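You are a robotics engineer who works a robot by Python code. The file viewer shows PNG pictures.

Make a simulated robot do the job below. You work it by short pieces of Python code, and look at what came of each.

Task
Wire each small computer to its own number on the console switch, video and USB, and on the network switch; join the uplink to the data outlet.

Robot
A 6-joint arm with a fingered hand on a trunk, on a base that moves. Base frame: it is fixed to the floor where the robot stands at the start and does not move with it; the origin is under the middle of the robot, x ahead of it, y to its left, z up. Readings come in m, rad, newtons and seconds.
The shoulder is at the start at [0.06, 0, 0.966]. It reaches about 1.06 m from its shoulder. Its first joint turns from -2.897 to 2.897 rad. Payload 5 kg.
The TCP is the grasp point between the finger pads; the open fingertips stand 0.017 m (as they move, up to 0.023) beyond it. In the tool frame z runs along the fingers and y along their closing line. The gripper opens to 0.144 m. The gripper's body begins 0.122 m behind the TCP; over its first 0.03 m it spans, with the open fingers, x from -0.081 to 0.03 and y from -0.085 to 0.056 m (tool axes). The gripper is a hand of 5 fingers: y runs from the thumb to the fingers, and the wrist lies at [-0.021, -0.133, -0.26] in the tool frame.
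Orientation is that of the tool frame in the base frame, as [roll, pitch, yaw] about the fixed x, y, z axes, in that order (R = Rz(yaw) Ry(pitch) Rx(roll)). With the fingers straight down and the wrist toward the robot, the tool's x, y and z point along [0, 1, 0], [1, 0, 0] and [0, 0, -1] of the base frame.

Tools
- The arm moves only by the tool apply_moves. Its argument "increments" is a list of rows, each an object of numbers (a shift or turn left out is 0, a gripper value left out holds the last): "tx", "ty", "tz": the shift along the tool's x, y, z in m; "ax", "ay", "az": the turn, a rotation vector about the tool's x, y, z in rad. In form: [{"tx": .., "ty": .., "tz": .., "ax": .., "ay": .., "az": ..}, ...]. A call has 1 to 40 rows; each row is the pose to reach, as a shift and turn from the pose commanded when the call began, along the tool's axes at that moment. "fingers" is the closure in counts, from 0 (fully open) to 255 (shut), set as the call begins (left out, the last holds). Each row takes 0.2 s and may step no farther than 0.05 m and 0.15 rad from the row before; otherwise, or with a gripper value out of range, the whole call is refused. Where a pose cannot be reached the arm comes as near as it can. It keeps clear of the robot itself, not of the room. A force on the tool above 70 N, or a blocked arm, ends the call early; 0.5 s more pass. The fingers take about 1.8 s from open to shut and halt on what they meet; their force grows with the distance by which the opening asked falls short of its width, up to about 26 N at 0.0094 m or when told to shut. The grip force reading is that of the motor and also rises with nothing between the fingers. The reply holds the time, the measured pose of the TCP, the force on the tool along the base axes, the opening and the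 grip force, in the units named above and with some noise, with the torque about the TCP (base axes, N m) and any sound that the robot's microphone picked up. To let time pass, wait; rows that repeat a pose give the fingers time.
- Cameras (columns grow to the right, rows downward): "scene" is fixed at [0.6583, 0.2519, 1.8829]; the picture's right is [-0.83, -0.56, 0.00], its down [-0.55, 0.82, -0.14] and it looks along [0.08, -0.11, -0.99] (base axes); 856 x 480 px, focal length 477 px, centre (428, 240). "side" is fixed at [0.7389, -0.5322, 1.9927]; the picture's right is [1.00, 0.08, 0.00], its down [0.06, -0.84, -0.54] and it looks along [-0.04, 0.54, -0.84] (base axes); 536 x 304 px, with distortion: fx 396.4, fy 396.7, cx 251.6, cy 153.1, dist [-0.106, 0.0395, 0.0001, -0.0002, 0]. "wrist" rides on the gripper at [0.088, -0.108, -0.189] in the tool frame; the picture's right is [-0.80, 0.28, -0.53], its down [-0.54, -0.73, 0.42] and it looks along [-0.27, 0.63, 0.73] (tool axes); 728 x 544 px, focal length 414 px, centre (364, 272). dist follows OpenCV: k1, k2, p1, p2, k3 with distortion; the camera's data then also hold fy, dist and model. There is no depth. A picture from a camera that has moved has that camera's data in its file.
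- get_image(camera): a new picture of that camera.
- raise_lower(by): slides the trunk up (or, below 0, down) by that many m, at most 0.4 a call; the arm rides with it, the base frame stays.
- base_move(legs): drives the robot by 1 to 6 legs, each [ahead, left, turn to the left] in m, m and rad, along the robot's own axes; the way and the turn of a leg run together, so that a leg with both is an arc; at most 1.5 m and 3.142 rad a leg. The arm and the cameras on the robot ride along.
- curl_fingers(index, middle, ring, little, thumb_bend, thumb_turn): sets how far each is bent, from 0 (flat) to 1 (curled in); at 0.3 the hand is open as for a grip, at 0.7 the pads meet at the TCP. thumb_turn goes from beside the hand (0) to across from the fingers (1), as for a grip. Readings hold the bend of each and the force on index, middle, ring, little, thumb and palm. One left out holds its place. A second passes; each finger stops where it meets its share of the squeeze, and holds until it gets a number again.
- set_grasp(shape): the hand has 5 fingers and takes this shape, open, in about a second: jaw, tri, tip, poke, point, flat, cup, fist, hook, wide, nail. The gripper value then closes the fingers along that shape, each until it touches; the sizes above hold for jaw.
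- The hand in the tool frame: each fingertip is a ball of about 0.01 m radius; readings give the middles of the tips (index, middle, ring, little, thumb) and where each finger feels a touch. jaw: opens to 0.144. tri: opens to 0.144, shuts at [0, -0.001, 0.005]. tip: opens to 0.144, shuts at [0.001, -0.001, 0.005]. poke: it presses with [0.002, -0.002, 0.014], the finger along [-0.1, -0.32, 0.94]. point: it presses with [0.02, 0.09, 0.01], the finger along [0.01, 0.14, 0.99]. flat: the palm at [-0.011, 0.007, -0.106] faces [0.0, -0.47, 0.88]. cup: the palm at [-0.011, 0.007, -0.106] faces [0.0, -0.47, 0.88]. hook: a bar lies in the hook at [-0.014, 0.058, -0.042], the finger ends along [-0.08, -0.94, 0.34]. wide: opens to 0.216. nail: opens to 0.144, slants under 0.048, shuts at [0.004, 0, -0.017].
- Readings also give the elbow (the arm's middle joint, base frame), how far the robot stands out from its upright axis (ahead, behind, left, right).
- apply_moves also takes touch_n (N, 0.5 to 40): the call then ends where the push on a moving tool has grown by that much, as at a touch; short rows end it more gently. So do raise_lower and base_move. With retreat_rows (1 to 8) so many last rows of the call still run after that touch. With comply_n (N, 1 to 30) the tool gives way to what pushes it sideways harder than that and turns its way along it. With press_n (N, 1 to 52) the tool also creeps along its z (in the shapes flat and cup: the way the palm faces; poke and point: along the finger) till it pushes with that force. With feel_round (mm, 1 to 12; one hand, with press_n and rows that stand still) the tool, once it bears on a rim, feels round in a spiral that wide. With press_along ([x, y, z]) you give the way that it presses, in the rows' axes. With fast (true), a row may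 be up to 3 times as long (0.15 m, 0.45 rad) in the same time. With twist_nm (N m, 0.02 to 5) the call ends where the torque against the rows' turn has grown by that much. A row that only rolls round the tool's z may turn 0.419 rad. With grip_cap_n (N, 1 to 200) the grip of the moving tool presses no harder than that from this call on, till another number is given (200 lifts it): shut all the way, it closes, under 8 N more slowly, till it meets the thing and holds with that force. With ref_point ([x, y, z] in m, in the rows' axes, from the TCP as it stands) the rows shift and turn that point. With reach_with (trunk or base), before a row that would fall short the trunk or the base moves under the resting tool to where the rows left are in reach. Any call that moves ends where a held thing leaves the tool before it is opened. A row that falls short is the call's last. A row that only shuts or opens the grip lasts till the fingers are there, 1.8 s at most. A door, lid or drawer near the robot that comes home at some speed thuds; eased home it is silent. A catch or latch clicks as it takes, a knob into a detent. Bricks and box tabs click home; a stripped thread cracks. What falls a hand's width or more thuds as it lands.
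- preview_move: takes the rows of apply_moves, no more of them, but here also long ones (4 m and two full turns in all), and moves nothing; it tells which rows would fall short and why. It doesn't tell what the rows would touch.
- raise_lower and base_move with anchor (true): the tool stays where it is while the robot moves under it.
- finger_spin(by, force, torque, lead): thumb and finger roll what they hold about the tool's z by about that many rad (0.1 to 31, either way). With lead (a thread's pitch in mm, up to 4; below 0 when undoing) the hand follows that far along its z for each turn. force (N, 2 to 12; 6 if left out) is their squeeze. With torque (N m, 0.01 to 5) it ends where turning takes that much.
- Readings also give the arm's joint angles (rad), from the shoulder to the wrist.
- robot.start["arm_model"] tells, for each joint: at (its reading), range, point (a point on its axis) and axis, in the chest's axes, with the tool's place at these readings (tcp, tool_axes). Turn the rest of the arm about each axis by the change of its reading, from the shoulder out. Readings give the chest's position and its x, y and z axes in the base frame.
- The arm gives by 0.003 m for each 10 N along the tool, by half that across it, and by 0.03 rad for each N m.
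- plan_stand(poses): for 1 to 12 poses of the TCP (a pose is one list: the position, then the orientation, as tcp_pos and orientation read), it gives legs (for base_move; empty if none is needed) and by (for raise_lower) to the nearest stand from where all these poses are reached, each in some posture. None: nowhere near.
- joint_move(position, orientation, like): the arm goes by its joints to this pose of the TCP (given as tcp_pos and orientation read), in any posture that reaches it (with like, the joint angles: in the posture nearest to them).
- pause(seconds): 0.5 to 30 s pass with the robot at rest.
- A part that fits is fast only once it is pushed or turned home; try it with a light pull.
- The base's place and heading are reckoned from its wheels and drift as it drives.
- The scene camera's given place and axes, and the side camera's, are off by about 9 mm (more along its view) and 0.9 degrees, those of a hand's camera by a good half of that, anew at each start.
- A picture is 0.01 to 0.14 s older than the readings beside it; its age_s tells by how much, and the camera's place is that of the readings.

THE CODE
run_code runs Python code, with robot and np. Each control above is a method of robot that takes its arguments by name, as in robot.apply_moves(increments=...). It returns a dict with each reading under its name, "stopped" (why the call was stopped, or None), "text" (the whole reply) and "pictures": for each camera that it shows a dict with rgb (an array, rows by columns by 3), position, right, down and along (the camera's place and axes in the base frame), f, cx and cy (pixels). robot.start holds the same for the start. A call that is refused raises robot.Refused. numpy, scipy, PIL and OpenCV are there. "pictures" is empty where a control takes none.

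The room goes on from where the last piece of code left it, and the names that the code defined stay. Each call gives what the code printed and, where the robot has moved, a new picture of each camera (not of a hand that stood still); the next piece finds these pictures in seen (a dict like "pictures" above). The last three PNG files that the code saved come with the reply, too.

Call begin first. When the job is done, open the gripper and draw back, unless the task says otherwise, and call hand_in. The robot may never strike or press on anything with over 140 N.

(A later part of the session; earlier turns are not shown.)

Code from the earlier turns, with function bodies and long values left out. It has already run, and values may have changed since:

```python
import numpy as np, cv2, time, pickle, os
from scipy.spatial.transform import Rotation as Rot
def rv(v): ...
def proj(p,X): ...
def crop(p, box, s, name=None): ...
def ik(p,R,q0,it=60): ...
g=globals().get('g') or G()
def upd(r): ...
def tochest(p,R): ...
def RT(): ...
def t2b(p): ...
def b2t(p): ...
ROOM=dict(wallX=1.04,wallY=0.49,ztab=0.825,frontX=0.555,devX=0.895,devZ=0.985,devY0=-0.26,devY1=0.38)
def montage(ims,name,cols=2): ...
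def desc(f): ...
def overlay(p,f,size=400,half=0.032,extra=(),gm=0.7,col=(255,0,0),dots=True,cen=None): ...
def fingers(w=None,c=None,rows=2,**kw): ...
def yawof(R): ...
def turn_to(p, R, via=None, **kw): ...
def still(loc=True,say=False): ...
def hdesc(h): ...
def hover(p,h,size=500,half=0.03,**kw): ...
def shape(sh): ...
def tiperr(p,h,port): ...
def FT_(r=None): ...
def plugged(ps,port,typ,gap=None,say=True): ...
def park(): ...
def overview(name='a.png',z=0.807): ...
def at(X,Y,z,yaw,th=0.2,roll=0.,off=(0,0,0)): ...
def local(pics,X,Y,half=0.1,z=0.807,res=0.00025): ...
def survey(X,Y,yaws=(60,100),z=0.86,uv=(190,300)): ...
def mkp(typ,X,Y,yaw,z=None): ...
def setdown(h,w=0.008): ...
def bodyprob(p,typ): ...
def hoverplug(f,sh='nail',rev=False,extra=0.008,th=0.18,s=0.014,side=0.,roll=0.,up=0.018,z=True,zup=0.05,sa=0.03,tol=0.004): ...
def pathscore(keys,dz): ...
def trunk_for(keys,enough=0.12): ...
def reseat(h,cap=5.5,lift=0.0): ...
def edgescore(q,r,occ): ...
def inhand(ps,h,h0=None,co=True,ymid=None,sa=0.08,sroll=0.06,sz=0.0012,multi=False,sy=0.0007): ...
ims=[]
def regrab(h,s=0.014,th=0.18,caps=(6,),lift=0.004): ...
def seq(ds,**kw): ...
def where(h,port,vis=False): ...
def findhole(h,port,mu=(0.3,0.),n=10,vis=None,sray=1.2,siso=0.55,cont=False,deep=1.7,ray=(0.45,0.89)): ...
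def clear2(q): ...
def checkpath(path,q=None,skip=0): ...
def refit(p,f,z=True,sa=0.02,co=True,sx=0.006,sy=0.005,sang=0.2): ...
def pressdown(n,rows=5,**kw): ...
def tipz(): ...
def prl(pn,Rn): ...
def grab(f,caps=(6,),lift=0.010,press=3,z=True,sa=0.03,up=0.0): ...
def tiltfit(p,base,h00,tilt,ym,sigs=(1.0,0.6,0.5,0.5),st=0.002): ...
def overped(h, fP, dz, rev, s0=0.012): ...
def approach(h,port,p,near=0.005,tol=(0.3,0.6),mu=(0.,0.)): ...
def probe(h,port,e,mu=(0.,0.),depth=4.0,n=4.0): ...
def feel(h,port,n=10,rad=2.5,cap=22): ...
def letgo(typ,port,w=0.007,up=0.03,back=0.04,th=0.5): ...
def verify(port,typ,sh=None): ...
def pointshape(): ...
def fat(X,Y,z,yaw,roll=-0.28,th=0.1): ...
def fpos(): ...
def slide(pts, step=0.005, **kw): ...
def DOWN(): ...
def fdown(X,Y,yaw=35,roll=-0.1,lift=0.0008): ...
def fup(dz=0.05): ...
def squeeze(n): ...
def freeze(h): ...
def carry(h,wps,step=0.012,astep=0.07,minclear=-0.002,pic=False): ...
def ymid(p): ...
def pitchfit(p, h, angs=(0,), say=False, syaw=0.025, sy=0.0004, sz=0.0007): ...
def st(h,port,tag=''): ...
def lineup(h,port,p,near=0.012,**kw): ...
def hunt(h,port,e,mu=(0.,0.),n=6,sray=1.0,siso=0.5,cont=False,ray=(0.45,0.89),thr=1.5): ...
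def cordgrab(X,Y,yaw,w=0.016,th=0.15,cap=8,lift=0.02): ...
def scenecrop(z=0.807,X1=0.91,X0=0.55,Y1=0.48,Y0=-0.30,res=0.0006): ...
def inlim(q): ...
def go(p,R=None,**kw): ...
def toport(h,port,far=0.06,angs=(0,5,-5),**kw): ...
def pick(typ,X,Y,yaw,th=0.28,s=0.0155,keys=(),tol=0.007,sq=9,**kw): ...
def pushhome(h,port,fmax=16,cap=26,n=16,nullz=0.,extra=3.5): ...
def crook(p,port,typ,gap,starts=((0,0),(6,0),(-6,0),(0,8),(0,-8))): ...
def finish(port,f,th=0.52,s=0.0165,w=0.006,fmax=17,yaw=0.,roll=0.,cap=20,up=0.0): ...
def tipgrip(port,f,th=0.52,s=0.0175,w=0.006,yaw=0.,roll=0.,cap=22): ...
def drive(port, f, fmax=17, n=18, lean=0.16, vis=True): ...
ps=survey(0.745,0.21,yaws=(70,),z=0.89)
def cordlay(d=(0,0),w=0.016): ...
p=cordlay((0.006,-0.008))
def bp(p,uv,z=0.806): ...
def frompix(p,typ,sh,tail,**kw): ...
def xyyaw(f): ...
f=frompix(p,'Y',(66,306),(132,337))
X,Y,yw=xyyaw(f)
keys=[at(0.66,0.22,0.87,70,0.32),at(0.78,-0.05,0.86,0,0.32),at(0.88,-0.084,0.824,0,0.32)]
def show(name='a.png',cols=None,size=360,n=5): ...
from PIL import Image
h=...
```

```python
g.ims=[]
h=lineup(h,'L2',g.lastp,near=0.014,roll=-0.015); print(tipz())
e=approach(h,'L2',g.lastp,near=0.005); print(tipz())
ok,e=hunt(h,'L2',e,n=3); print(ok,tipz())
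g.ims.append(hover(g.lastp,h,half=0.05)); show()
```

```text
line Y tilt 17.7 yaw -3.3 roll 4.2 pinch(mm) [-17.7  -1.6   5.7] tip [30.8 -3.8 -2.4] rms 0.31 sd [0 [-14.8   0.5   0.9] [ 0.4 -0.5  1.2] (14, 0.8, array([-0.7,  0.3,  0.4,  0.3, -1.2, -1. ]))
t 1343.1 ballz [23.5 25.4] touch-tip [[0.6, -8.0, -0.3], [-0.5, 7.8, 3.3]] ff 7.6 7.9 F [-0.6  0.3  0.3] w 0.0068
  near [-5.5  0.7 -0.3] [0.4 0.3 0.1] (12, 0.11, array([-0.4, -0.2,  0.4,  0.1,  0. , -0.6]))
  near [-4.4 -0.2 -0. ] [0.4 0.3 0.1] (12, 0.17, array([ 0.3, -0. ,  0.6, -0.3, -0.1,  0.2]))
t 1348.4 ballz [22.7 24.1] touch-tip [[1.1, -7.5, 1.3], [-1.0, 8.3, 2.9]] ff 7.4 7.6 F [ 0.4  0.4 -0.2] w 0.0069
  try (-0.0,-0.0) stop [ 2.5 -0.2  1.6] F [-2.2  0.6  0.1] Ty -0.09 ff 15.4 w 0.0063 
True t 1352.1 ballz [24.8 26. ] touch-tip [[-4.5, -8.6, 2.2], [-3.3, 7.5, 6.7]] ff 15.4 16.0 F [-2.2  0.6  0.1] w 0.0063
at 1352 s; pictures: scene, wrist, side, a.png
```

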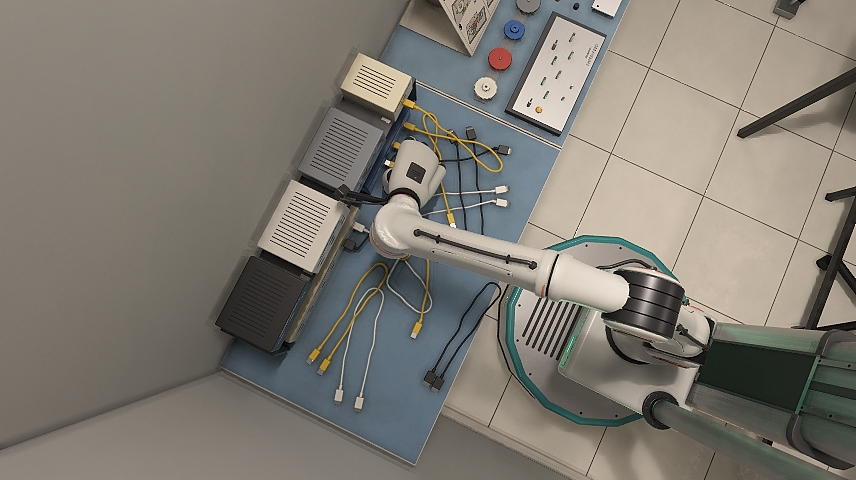

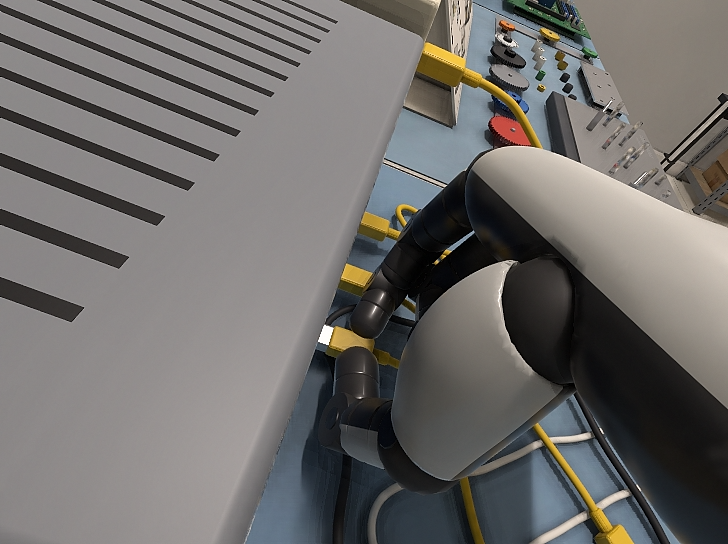

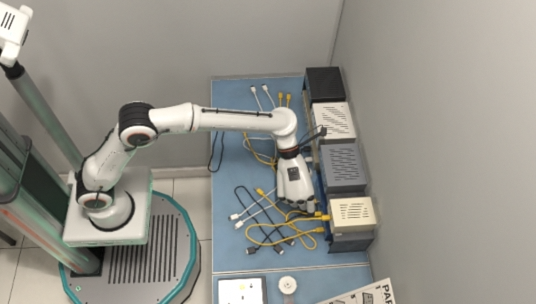

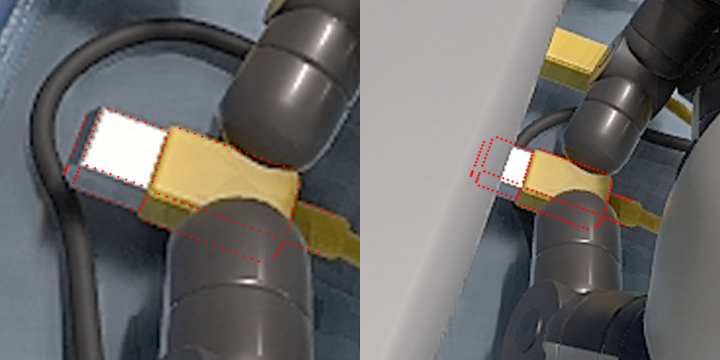

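```python
g.ims=[]
h2=pitchfit(g.lastp,h,(0,6,-6),say=True); print(hdesc(h2)[:95],*[x.round(1) for x in tiperr(g.lastp,h2,'L2')]); g.ims.append(hover(g.lastp,h2,half=0.03))
g.snap=False
for k in range(3):
    F=FT_(); seq([(1.2,0,-0.5 if k<2 else 0)]*4); e=st(h,'L2','push')
    if FT_()[0]<-7: break
print(tipz())
h2=pitchfit(g.lastp,h2,(0,)); print(hdesc(h2)[:95],*[x.round(1) for x in tiperr(g.lastp,h2,'L2')]); g.ims.append(hover(g.lastp,h2,half=0.03))
show(size=450)
```

```text
0 Y tilt 18.8 yaw -4.0 roll 3.7 pinch(mm) [-17.4  -1.5   6.3] tip [30.  -4.  -1.4] rms 0.6 rms 0.62 edge 34 q -30.0
    6 Y tilt 18.4 yaw -4.2 roll 3.8 pinch(mm) [-17.4  -1.5   6.3] tip [30.1 -4.2 -1.6] rms 0.6 rms 0.62 edge 34 q -29.9
    -6 Y tilt 18.7 yaw -4.1 roll 3.8 pinch(mm) [-17.4  -1.5   6.3] tip [30.  -4.1 -1.5] rms 0.6 rms 0.62 edge 35 q -29.7
Y tilt 18.7 yaw -4.1 roll 3.8 pinch(mm) [-17.4  -1.5   6.3] tip [30.  -4.1 -1.5] rms 0.62 sd [0 [2.  0.  0.5] [ 1.1  1.3 -0.2]
  push [ 3.  -0.4  1.3] F [-6.5  0.   1.5] Ty -0.08 ff 17.8 w 0.0062 
  push [ 3.4 -0.7  1.3] F [-7.4 -0.4  2.2] Ty -0.10 ff 18.4 w 0.0062 
t 1353.8 ballz [25.4 25.8] touch-tip [[-3.8, -7.9, 2.6], [-3.1, 7.2, 5.5]] ff 18.4 16.7 F [-7.4 -0.4  2.2] w 0.0062
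Y tilt 18.6 yaw -4.8 roll 4.3 pinch(mm) [-17.1  -0.9   6.6] tip [29.6 -3.9 -1.3] rms 0.47 sd [0 [ 2.6 -0.6 -0.1] [1.5 1.  0.3]
at 1354 s; pictures: scene, wrist, side, a.png
```

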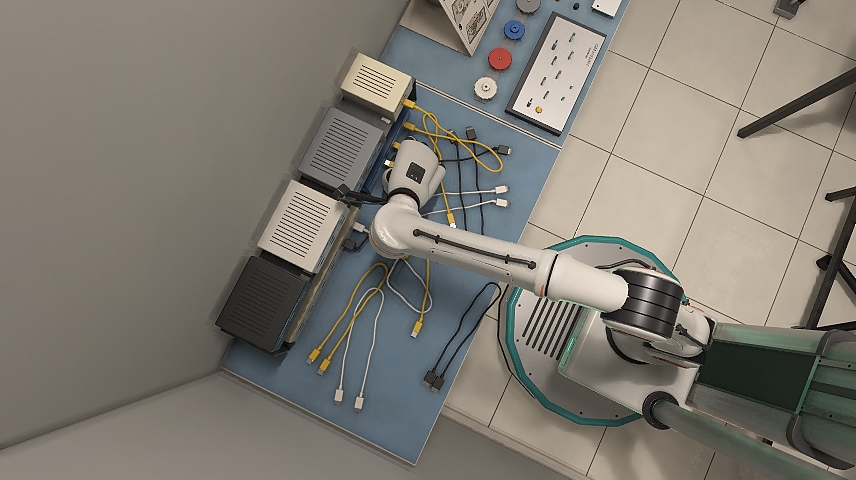

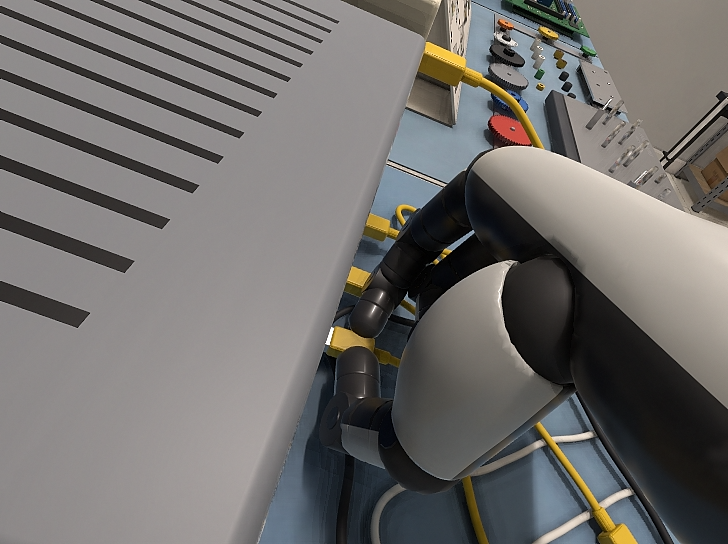

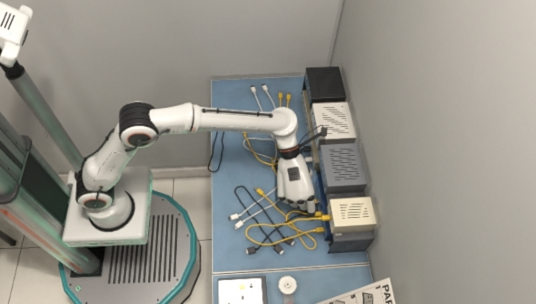

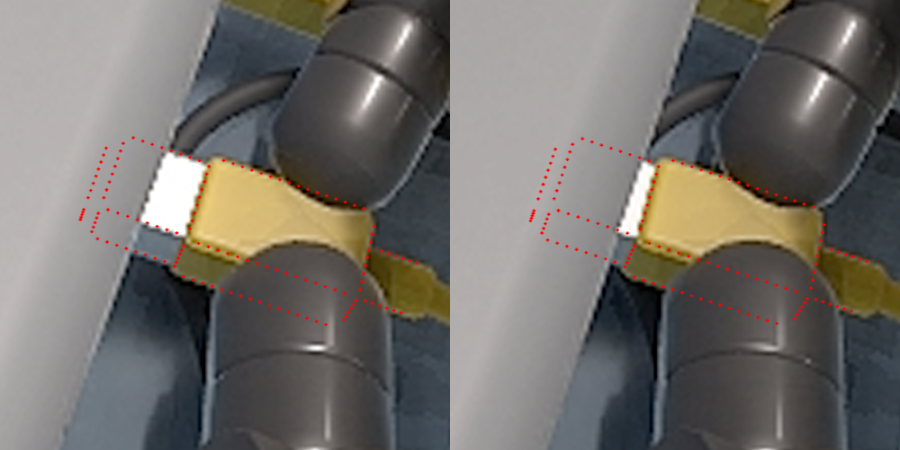

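```python
def TT():
    T=RT().T@np.array(g.r.get('mean torque',g.r['torque'])); return T.round(3)
for k in range(2):
    upd(robot.pause(seconds=0.5)); print(FT_().round(1),TT(),g.r['finger forces'])
print(g.r['text'])
```

```text
[-7.2 -1.   2.1] [ 0.004 -0.112 -0.03 ] [18.5, 0.1, 0.0, 0.0, 16.9, 0.0]
[-7.2 -0.8  2. ] [ 0.043 -0.118  0.02 ] [18.2, 0.0, 0.0, 0.1, 17.3, 0.0]
time: 1354.8
tcp_pos: [0.8793, 0.0407, 0.81]
orientation: [3.068, -0.312, 0.116]
force: [-6.5, -1.2, 2.0]
mean force: [-6.98, -1.8, 2.04]
torque: [0.06, -0.11, 0.02]
width: 0.0063
finger_force: 18.4
shape: nail
bend: [0.74, 1.0, 1.0, 1.0, 0.52, 1.0]
finger forces: [18.2, 0.0, 0.0, 0.1, 17.3, 0.0]
fingertips: [[0.0056, 0.0134, -0.0145], [-0.0123, -0.0027, -0.0825], [-0.0366, -0.0069, -0.0927], [-0.0529, -0.0082, -0.1001], [0.0035, -0.0153, -0.0177]]
touch: [[0.003, 0.0068, -0.0121], -, -, -, [-0.0002, -0.0089, -0.0109]]
joint angles: [-0.133, 0.527, 0.0, 1.384, -1.236, 1.431, 1.737]
elbow: [0.3794, 0.0737, 1.1409]
trunk travel left (down, up): [-0.264, 0.326]
robot x, y, heading: [0.1159, 0.0077, 0.143]
stands out: [0.803, 0.319, 0.319, 0.319]
chest position: [0.118, 0.0081, 0.8542]
chest axes: [[0.9901, 0.1401, -0.0008], [-0.1401, 0.9901, -0.0005], [0.0008, 0.0006, 1.0]]
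at 1355 s; pictures: scene, wrist, side
```

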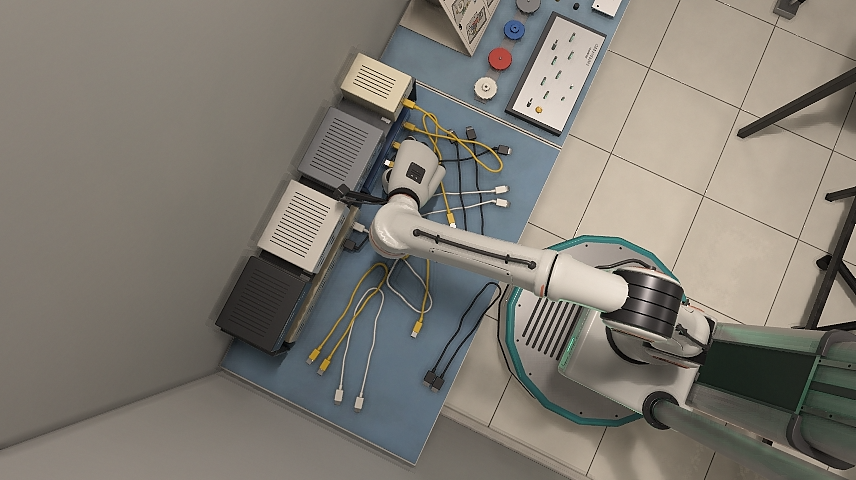

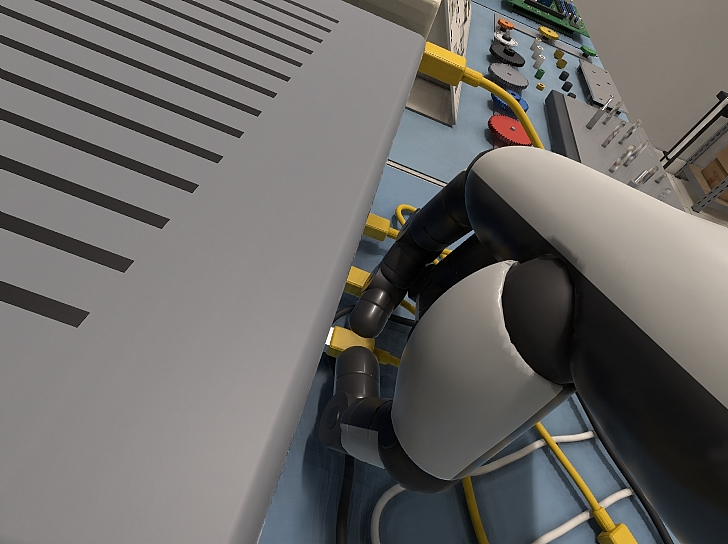

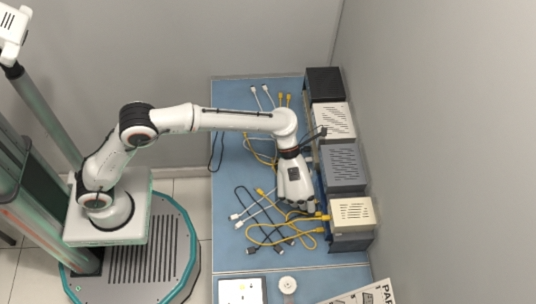

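```python
def about(h,dyaw=0.,dpitch=0.,droll=0.,d=(0,0,0),n=4,**kw):
    # turn the held plug about its tip (degrees; bench axes), with a shift in mm
    tip=g.p+g.R@(h['pos']+h['R'][:,0]*h['D'][3]); path=[]
    for k in range(1,n+1):
        u=min(1,k/max(1,n-2)); Q=rv(RT()@np.radians([droll,-dpitch,dyaw])*u)
        path.append((tip+Q@(g.p-tip)+RT()@np.array(d)/1000*u,Q@g.R))
    rows=[]
    for p_,R_ in path:
        t=g.R.T@(p_-g.p); w=Rot.from_matrix(g.R.T@R_).as_rotvec(); rows.append(dict(zip(('tx','ty','tz','ax','ay','az'),map(float,np.r_[t,w]))))
    return upd(robot.apply_moves(increments=rows,**kw))
for k in range(2):
    F=FT_(); seq([(0.2,*np.clip(F[1:]*0.45,-0.9,0.9))]*4); e=st(h,'L2','null')
if e[0]<4.3:
    for dr in (2.5,-5,2.5):
        about(h,droll=dr); e=st(h,'L2','roll %s'%dr)
        if e[0]>4.3 or FT_()[0]>-4: break
print(tipz(),TT())
```

```text
null [ 3.4 -0.6  1.4] F [-8.1 -0.2  1.2] Ty -0.06 ff 17.4 w 0.0062 
  null [ 3.6 -0.7  1.5] F [-8.1  0.   1. ] Ty -0.11 ff 17.3 w 0.0062 
  roll 2.5 [ 5.1 -0.4  2.5] F [-5.9  0.9  3. ] Ty -0.08 ff 18.8 w 0.006 
t 1357.7 ballz [25.9 27.2] touch-tip [[-2.8, -7.8, 4.5], [-1.8, 7.3, 6.1]] ff 18.8 17.1 F [-5.9  0.9  3. ] w 0.006 [-0.082 -0.079 -0.03 ]
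at 1358 s; pictures: scene, wrist, side
```

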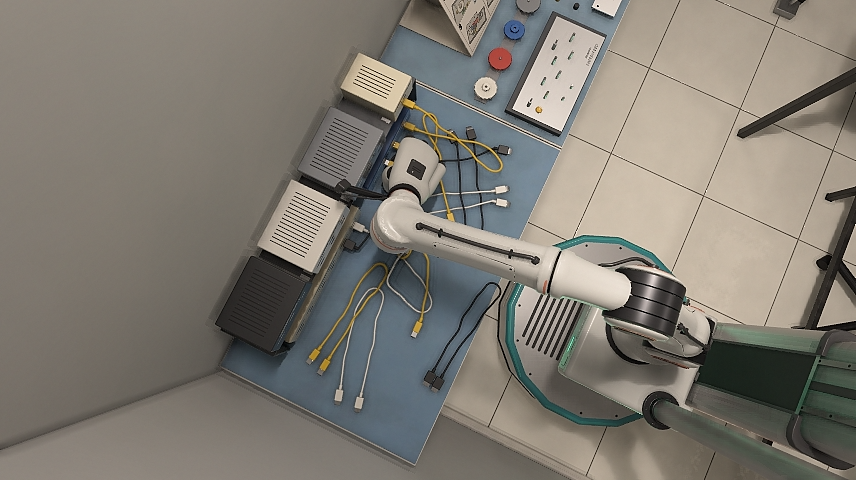

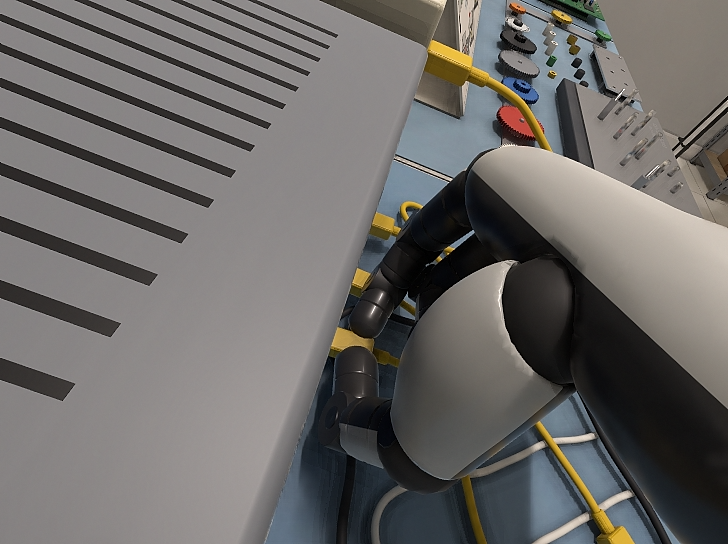

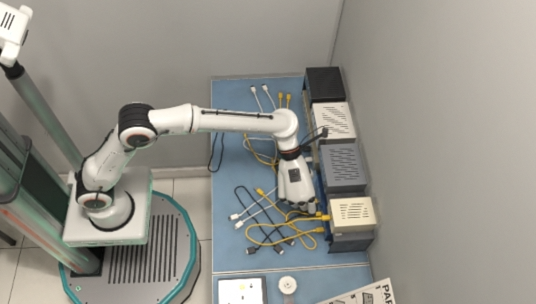

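```python
about(h,droll=-1.2,d=(0.6,0,0)); e=st(h,'L2','back'); print(TT())
for k in range(5):
    F=FT_(); seq([(1.3,np.clip(F[1]*0.35,-0.5,0.5),0)]*4); e=st(h,'L2','push'); print('    ',TT())
    if FT_()[0]<-12 or e[0]>9.5 or g.r['width']<0.005: break
print(tipz())
```

```text
back [ 5.5 -0.2  2.1] F [-4.7  2.6  2. ] Ty -0.02 ff 17.0 w 0.006 
[-0.054 -0.022  0.   ]
  push [ 5.7 -0.4  2. ] F [-7.   1.9  2.7] Ty -0.09 ff 18.1 w 0.006 
     [-0.064 -0.092  0.01 ]
  push [ 6.3 -0.1  2. ] F [-8.8  1.3  2.7] Ty -0.10 ff 18.5 w 0.006 
     [-0.056 -0.103 -0.01 ]
  push [7.9 0.5 2.1] F [-10.5   0.7   2.6] Ty -0.09 ff 18.5 w 0.006 
     [-0.094 -0.087 -0.03 ]
  push [8.4 1.  2.1] F [-12.4   0.3   2.4] Ty -0.15 ff 18.6 w 0.006 
     [-0.053 -0.154  0.   ]
t 1362.2 ballz [26.3 26.8] touch-tip [[-0.8, -7.9, 2.3], [-2.0, 8.2, 5.8]] ff 18.6 16.6 F [-12.4   0.3   2.4] w 0.006
at 1362 s; pictures: scene, wrist, side
```

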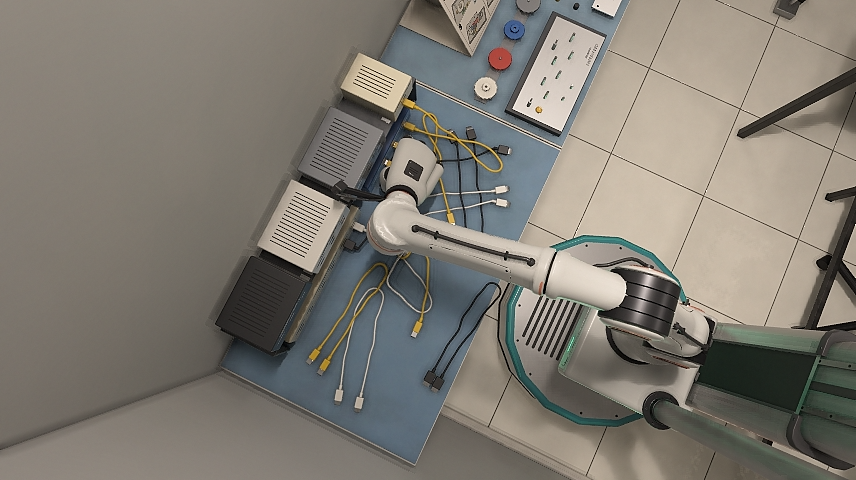

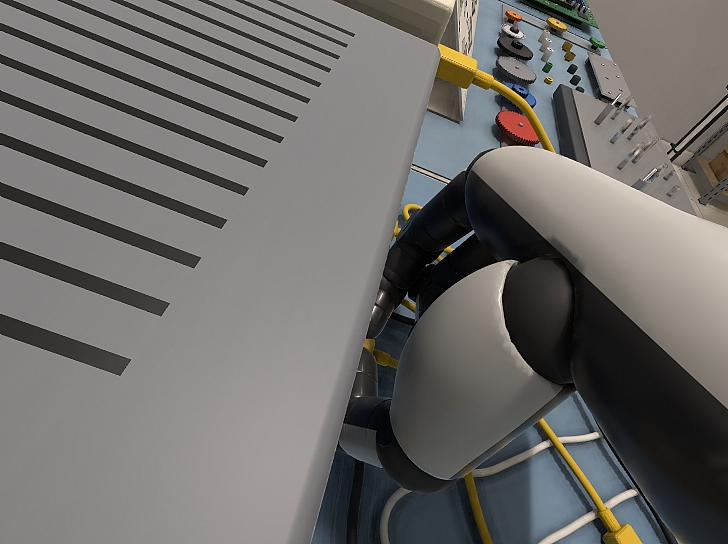

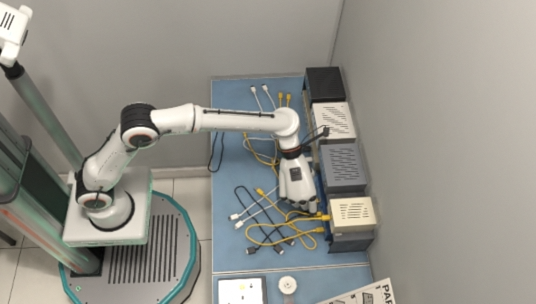

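```python
fingers(c=255,rows=2,grip_cap_n=24); g.cap=24
print(g.lastp['tR'].shape, tiperr(g.lastp,h,'L2')[1].round(1))
for k in range(9):
    F=FT_(); seq([(1.3,np.clip(F[1]*0.35,-0.5,0.5),np.clip((F[2]-1.5)*0.3,-0.4,0.4))]*4); e=st(h,'L2','push'); print('    ',TT(),tiperr(g.lastp,h,'L2')[1].round(1))
    if FT_()[0]<-17 or e[0]>16 or g.r['width']<0.0048: break
print(tipz(),g.snap)
```

```text
(3, 3) [0.1 0.2 1.5]
  push [13.2  1.4  3.2] F [-4.2 -0.   3.2] Ty -0.02 ff 24.8 w 0.0049 
     [-0.013 -0.018  0.14 ] [0.4 0.2 1.5]
  push [13.2  1.4  3.2] F [-5.7  1.5  3.7] Ty -0.00 ff 23.2 w 0.0048 
     [ 0.01  -0.001  0.07 ] [0.5 0.2 1.5]
  push [13.4  1.4  3.2] F [-9.   1.5  4. ] Ty -0.08 ff 24.1 w 0.0049 
     [ 0.008 -0.082  0.1  ] [0.4 0.2 1.5]
  push [15.   1.8  3.4] F [-10.6   0.5   3.2] Ty -0.10 ff 24.1 w 0.0048 ['heard: snap']
     [ 0.005 -0.102 -0.01 ] [0.3 0.2 1.6]
  push [16.2  1.4  3.8] F [-9.8 -0.6  3.1] Ty -0.08 ff 24.0 w 0.0048 
     [-0.002 -0.081  0.02 ] [0.2 0.1 1.5]
t 1368.2 ballz [27.2 27.3] touch-tip [[-5.2, -7.2, 6.0], [-4.7, 8.3, 9.8]] ff 24.0 21.9 F [-9.8 -0.6  3.1] w 0.0048 True
at 1368 s; pictures: scene, wrist, side
```

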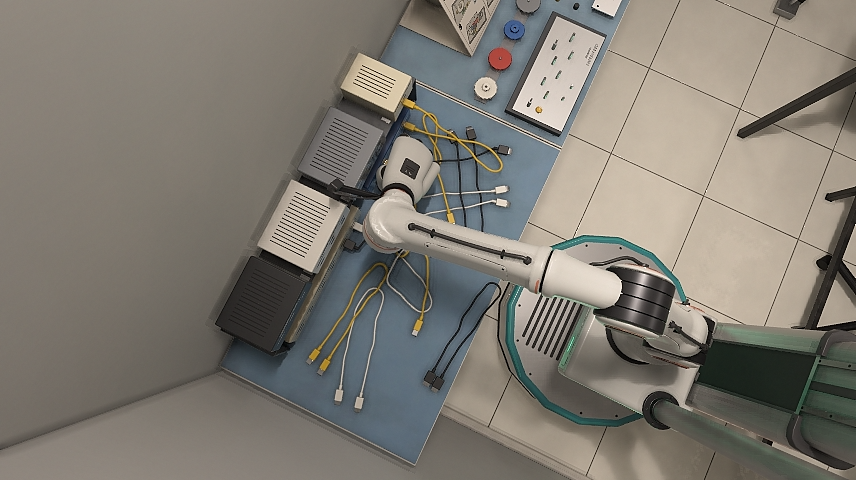

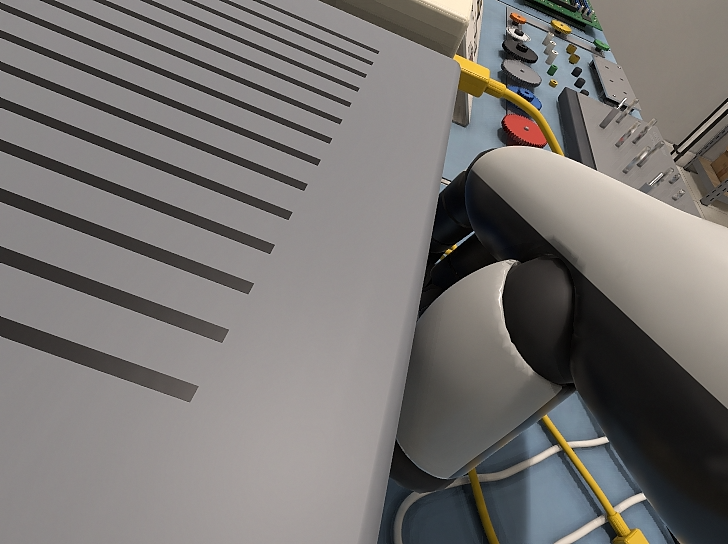

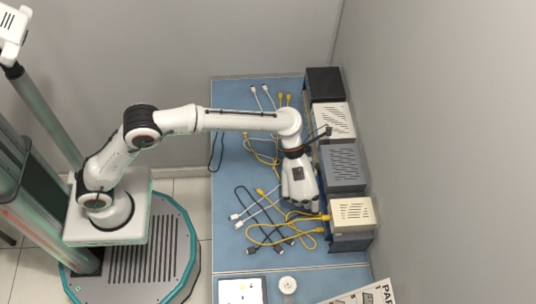

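```python
g.ims=[]
letgo('Y','L2',w=0.007); f=verify('L2','Y'); f3=plugged(g.pics[-1],'L3','Y')
show(size=450)
```

```text
L2 gap 0.4 mm off [ 0.1 -0.3] ypr [-1.2 -4.2  1.3] rms 0.36
L3 gap 0.3 mm off [-0.  -0.1] ypr [-0.6 -2.4 -0.4] rms 0.41
at 1374 s; pictures: scene, wrist, side, a.png
```

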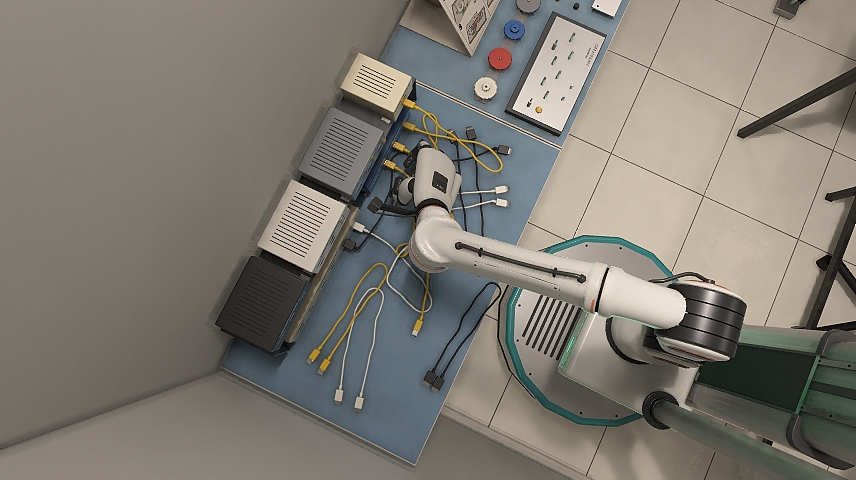

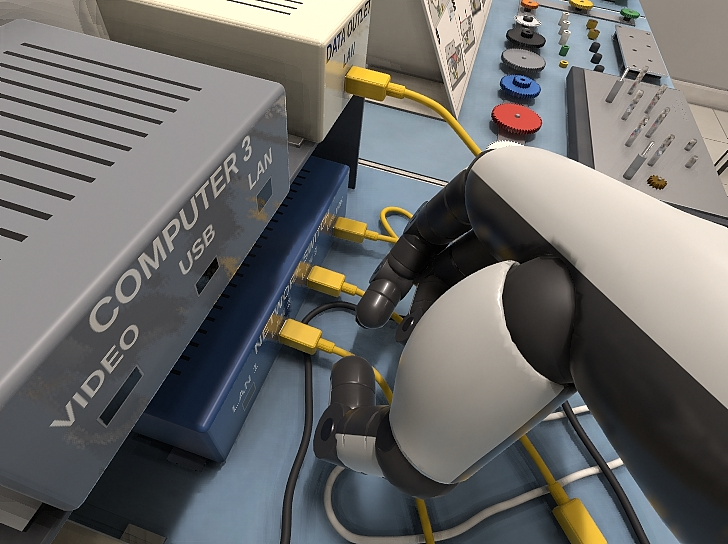

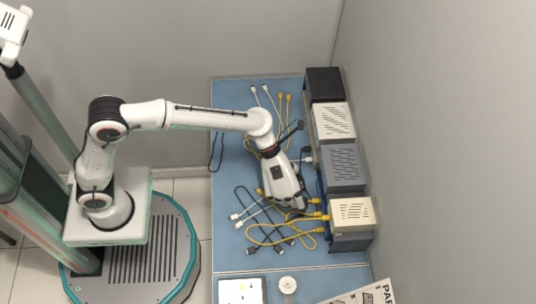

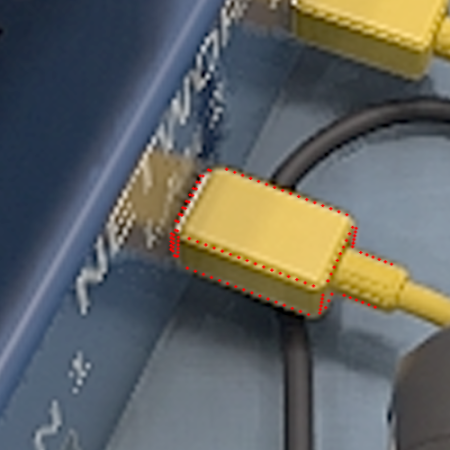

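```python
g.ims=[]
f=tipgrip('L2',f)
drive('L2',f,lean=0.2,n=9)
letgo('Y','L2',w=0.006); f=verify('L2','Y'); f3=plugged(g.pics[-1],'L3','Y')
show(size=400)
```

```text
pinch err [ 0.5 -0.1  0.5] F [-0.2 -0.2  0.2] [0.0, 0.0, 0.0, 0.0, 0.1, 0.0]
L2 gap 0.5 mm off [ 0.2 -0.2] ypr [-1.4 -4.   1.5] rms 0.33
  shut t 1389.7 ballz [18.9 18.4] touch-tip [[-0.2, -7.8, -0.4], [-0.1, 7.9, -0.7]] ff 21.5 22.0 F [-0.7  0.5 -0.9] w 0.0079
  push [0. 0. 0.] [-3.7  0.8 -0.3] Tz -0.04 21.4 gap 0.6 ypr [ 4. -1.  2.] 
  push [0.5 0.  0.1] [-6.1 -0.1  0.1] Tz -0.05 22.1 gap 0.5 ypr [4. 0. 2.] 
  push [0.6 0.4 0.2] [-8.3 -0.9  0.3] Tz -0.04 22.2 gap 0.4 ypr [3. 0. 2.] 
  push [1.1 0.4 0.2] [-11.8  -0.9  -0.1] Tz -0.05 22.0 gap 0.4 ypr [ 4. -0.  2.] 
  push [1.5 0.9 0.3] [-14.5  -0.9  -0.8] Tz -0.08 22.4 gap 0.1 ypr [2. 0. 2.] 
  push [1.8 1.3 0.2] [-16.6  -1.6  -0.2] Tz -0.14 23.0 gap -0.1 ypr [ 1. -0.  2.] 
  push [3.  1.7 0.4] [-17.4  -2.5  -0.2] Tz -0.16 23.7 gap -0.2 ypr [ 1. -0.  2.] 
L2 gap -0.2 mm off [0.1 0. ] ypr [ 0.4 -1.1  1.7] rms 0.39
L3 gap 0.4 mm off [ 0.1 -0.1] ypr [-0.3 -2.5  0.5] rms 0.44
at 1404 s; pictures: scene, wrist, side, a.png
```

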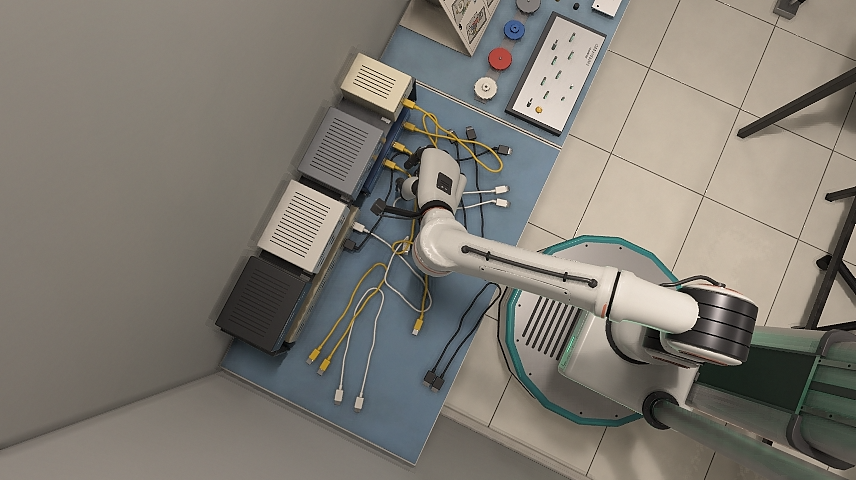

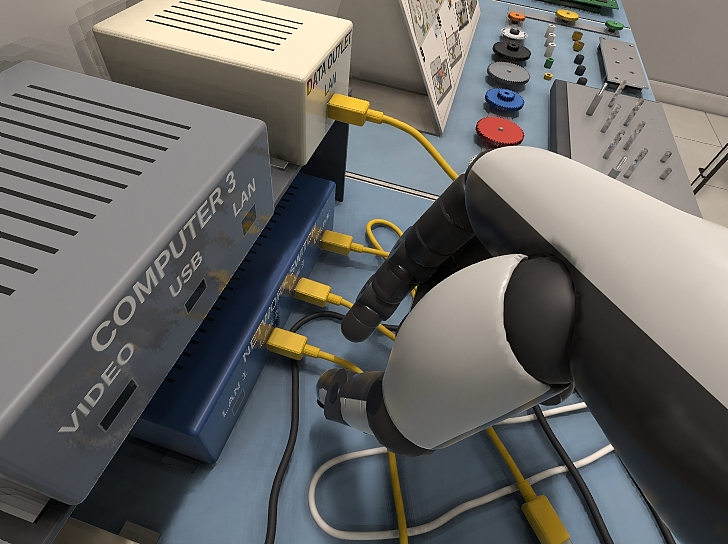

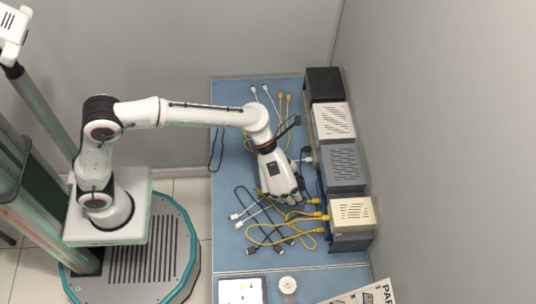

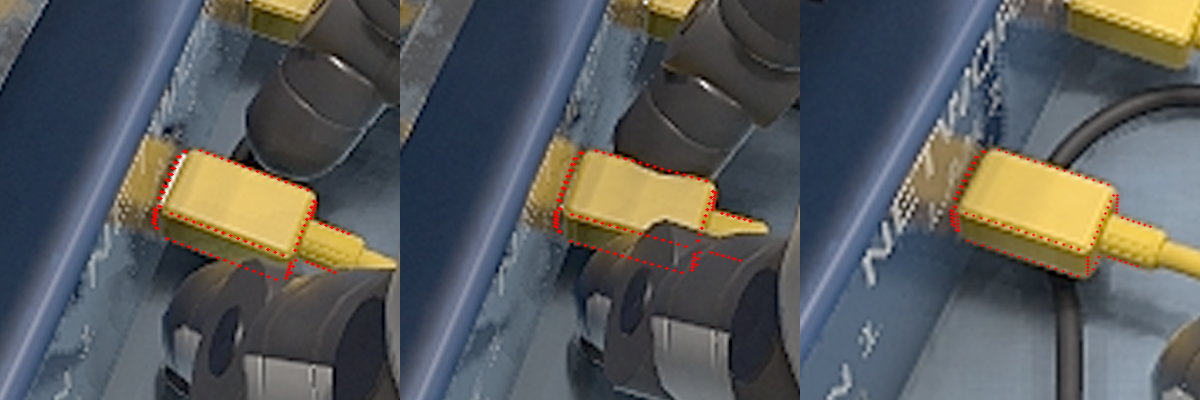

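```python
park(); overview()
```

```text
at 1411 s; pictures: scene, wrist, side, a.png
```

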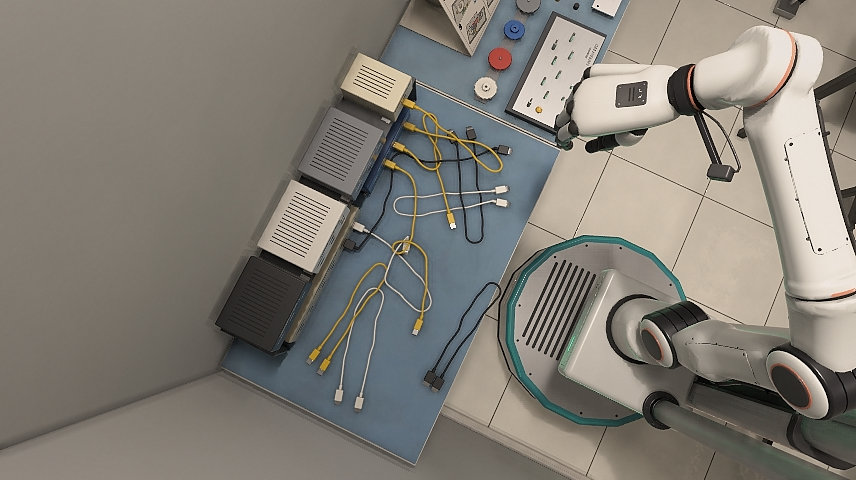

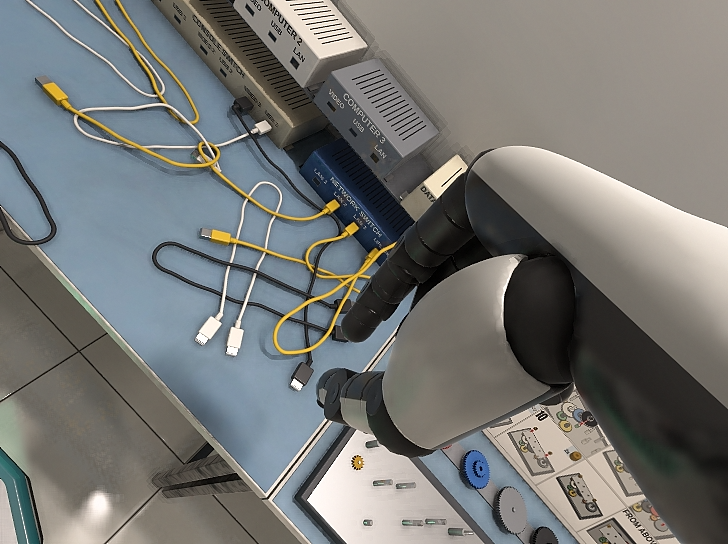

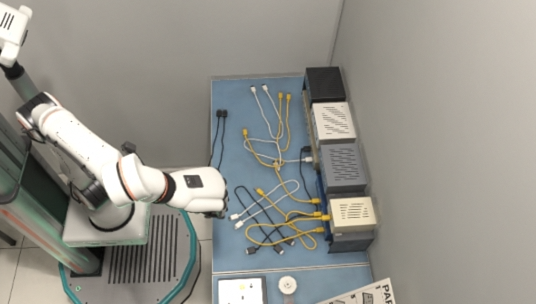

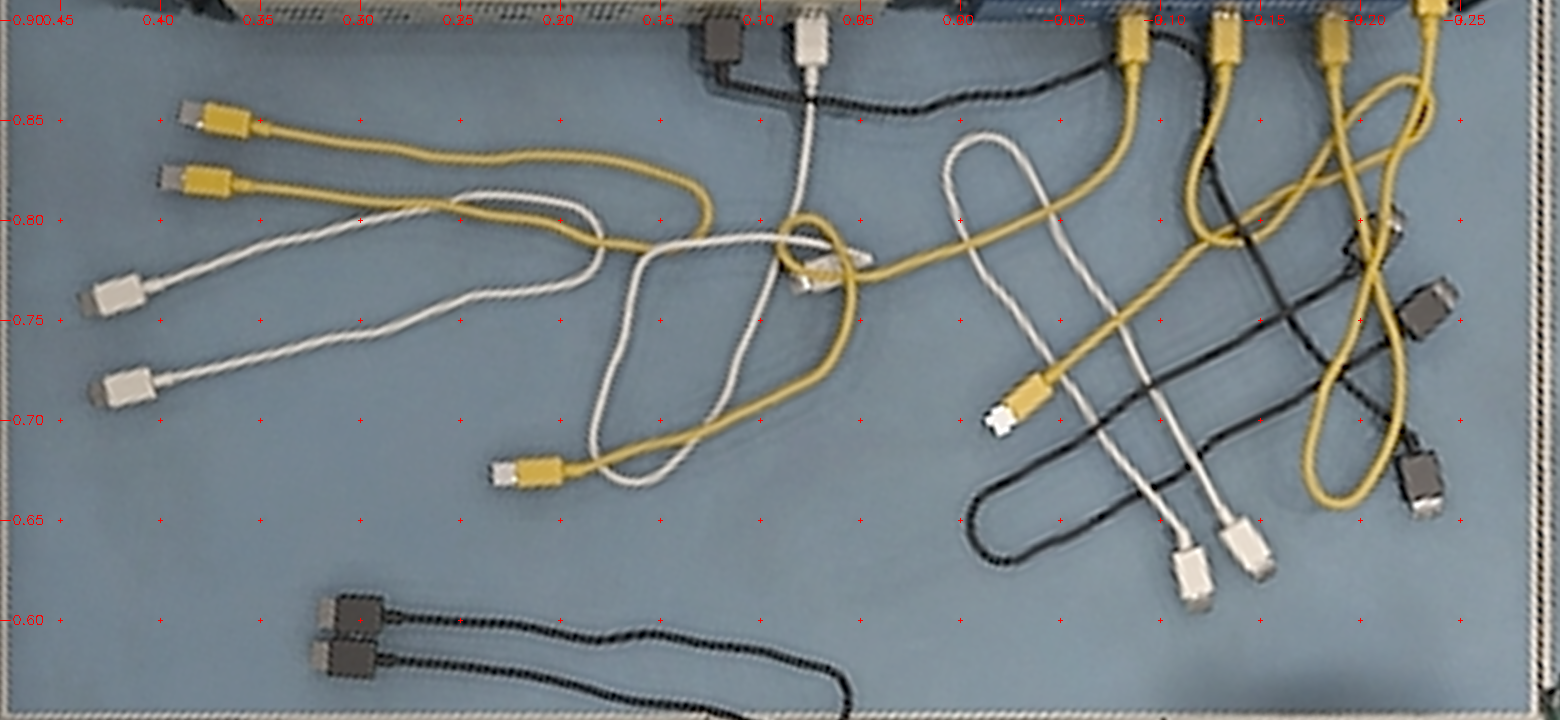

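```python
shape('nail'); fingers(0.016,grip_cap_n=200)
ps=survey(0.775,0.075,yaws=(20,110),z=0.88)
ims=[]
for p in ps:
    u=proj(p,t2b((0.78,0.08,0.81))); u=u.astype(int); ims.append(crop(p,(max(0,u[0]-120),u[1]-120,max(0,u[0]-120)+240,u[1]+120),3.2))
g.ims=ims; show(size=760)
```

```text
Traceback (most recent call last):
  File "code176", line 2, in <module>
    ps=survey(0.775,0.075,yaws=(20,110),z=0.88)
RuntimeError: no path [{'q': array([ 0.0278,  0.5655,  0.    ,  1.0036, -0.3839,  1.6051, -0.8709]), 'err': 0.0, 'lim': 0.607, 'jump': 0.119, 'clear': (-1, np.float64(-0.0146), 'hand(0.018, 0.047, -0.118)', 'dev')}, {'q': array([ 0.0278,  0.5655,  0.    ,  1.0036, -0.3839,  1.6051,  5.4123]), 'err': 0.0, 'lim': -2.41, 'jump': 0.107, 'clear': (-1, np.float64(-0.0146), 'hand(0.018, 0.047, -0.118)', 'dev')}]
at 1420 s; pictures: scene, wrist, side
```

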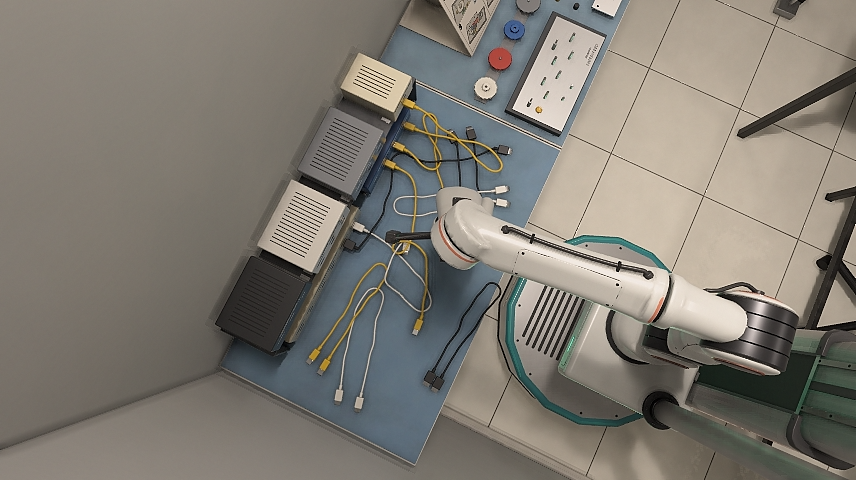

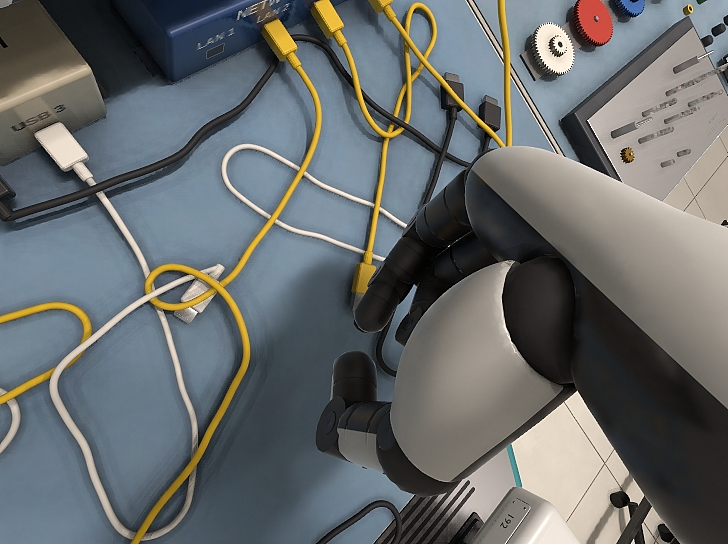

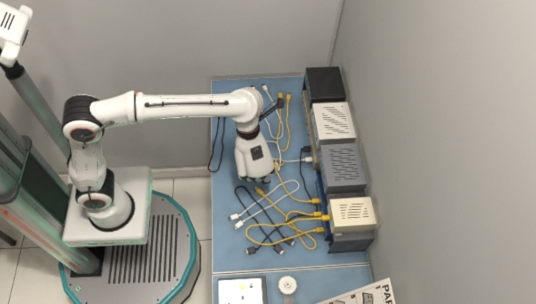

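```python
p=g.pics[-1]
montage([crop(p,(110,230,270,360),7)],'a.png',1)
for uv in [(224,266),(184,320),(150,295),(170,266),(215,290),(160,305),(100,330),(55,380)]: print(uv,bp(p,uv,0.808).round(3))
```

```text
(224, 266) [0.78  0.043 0.808]
(184, 320) [0.766 0.084 0.808]
(150, 295) [0.791 0.09  0.808]
(170, 266) [0.799 0.07  0.808]
(215, 290) [0.771 0.058 0.808]
(160, 305) [0.783 0.089 0.808]
(100, 330) [0.791 0.123 0.808]
(55, 380) [0.782 0.157 0.808]
at 1420 s; pictures: a.png
```

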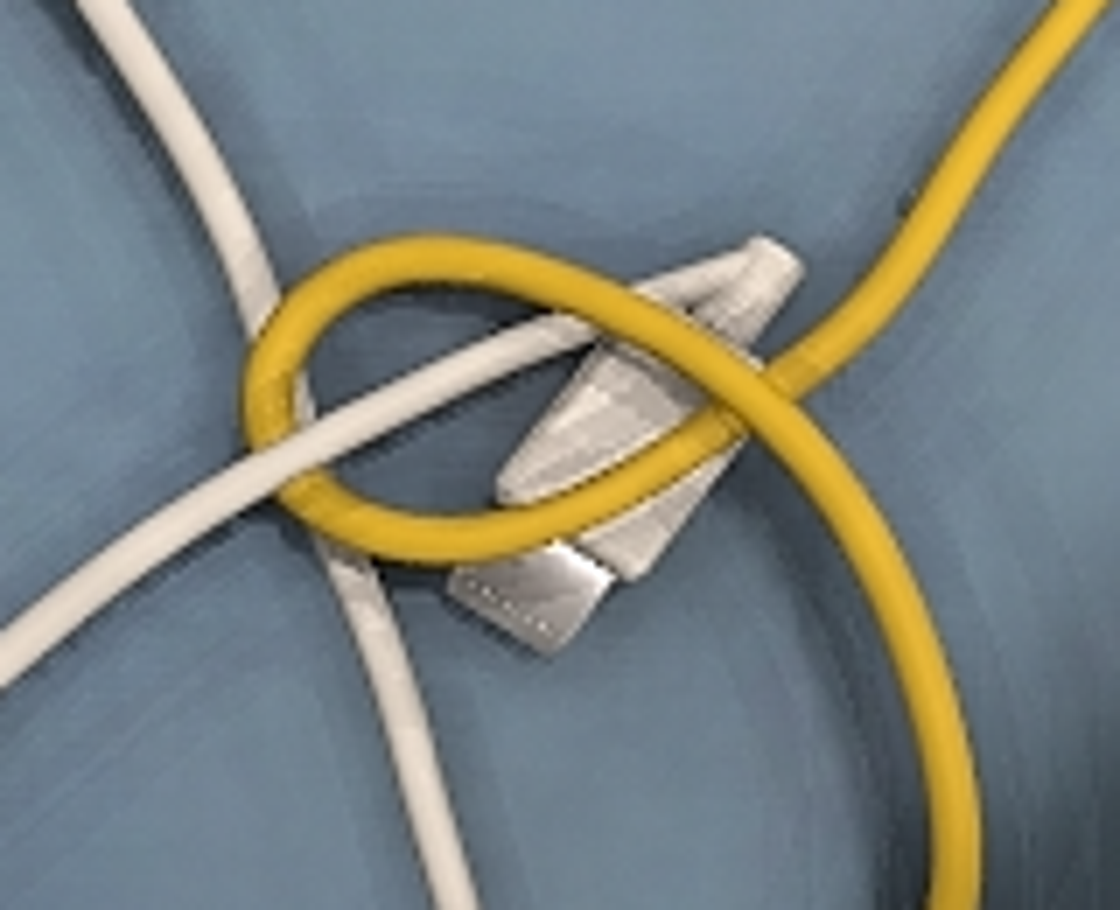

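```python
g.ims=[]
for yw in (50,60,70):
    tp,tR=at(0.8145,0.328,0.811,yw,0.15); q,e=ik(*tochest(tp,tR),g.q.copy()); print(yw,round(e,4),clear2(q),round(inlim(q),2))
turn_to(*at(0.80,0.32,0.86,62,0.15),say=False,minclear=0.005); p=still()
g.ims.append(local([p],0.80,0.34,half=0.08)); show(size=640)
```

```text
50 0.0 [(np.float64(-0.0002), 'hand(0.003, 0.018, -0.016)', 'table'), (np.float64(0.0193), 'hand(-0.019, 0.0, -0.042)', 'table')] 1.01
60 0.0 [(np.float64(-0.0002), 'hand(0.003, 0.018, -0.016)', 'table'), (np.float64(0.0186), 'hand(0.007, 0.06, -0.055)', 'dev')] 0.95
70 0.0 [(np.float64(-0.0002), 'hand(0.003, 0.018, -0.016)', 'table'), (np.float64(0.0139), 'hand(0.007, 0.06, -0.055)', 'dev')] 0.91
at 1424 s; pictures: scene, wrist, side, a.png
```

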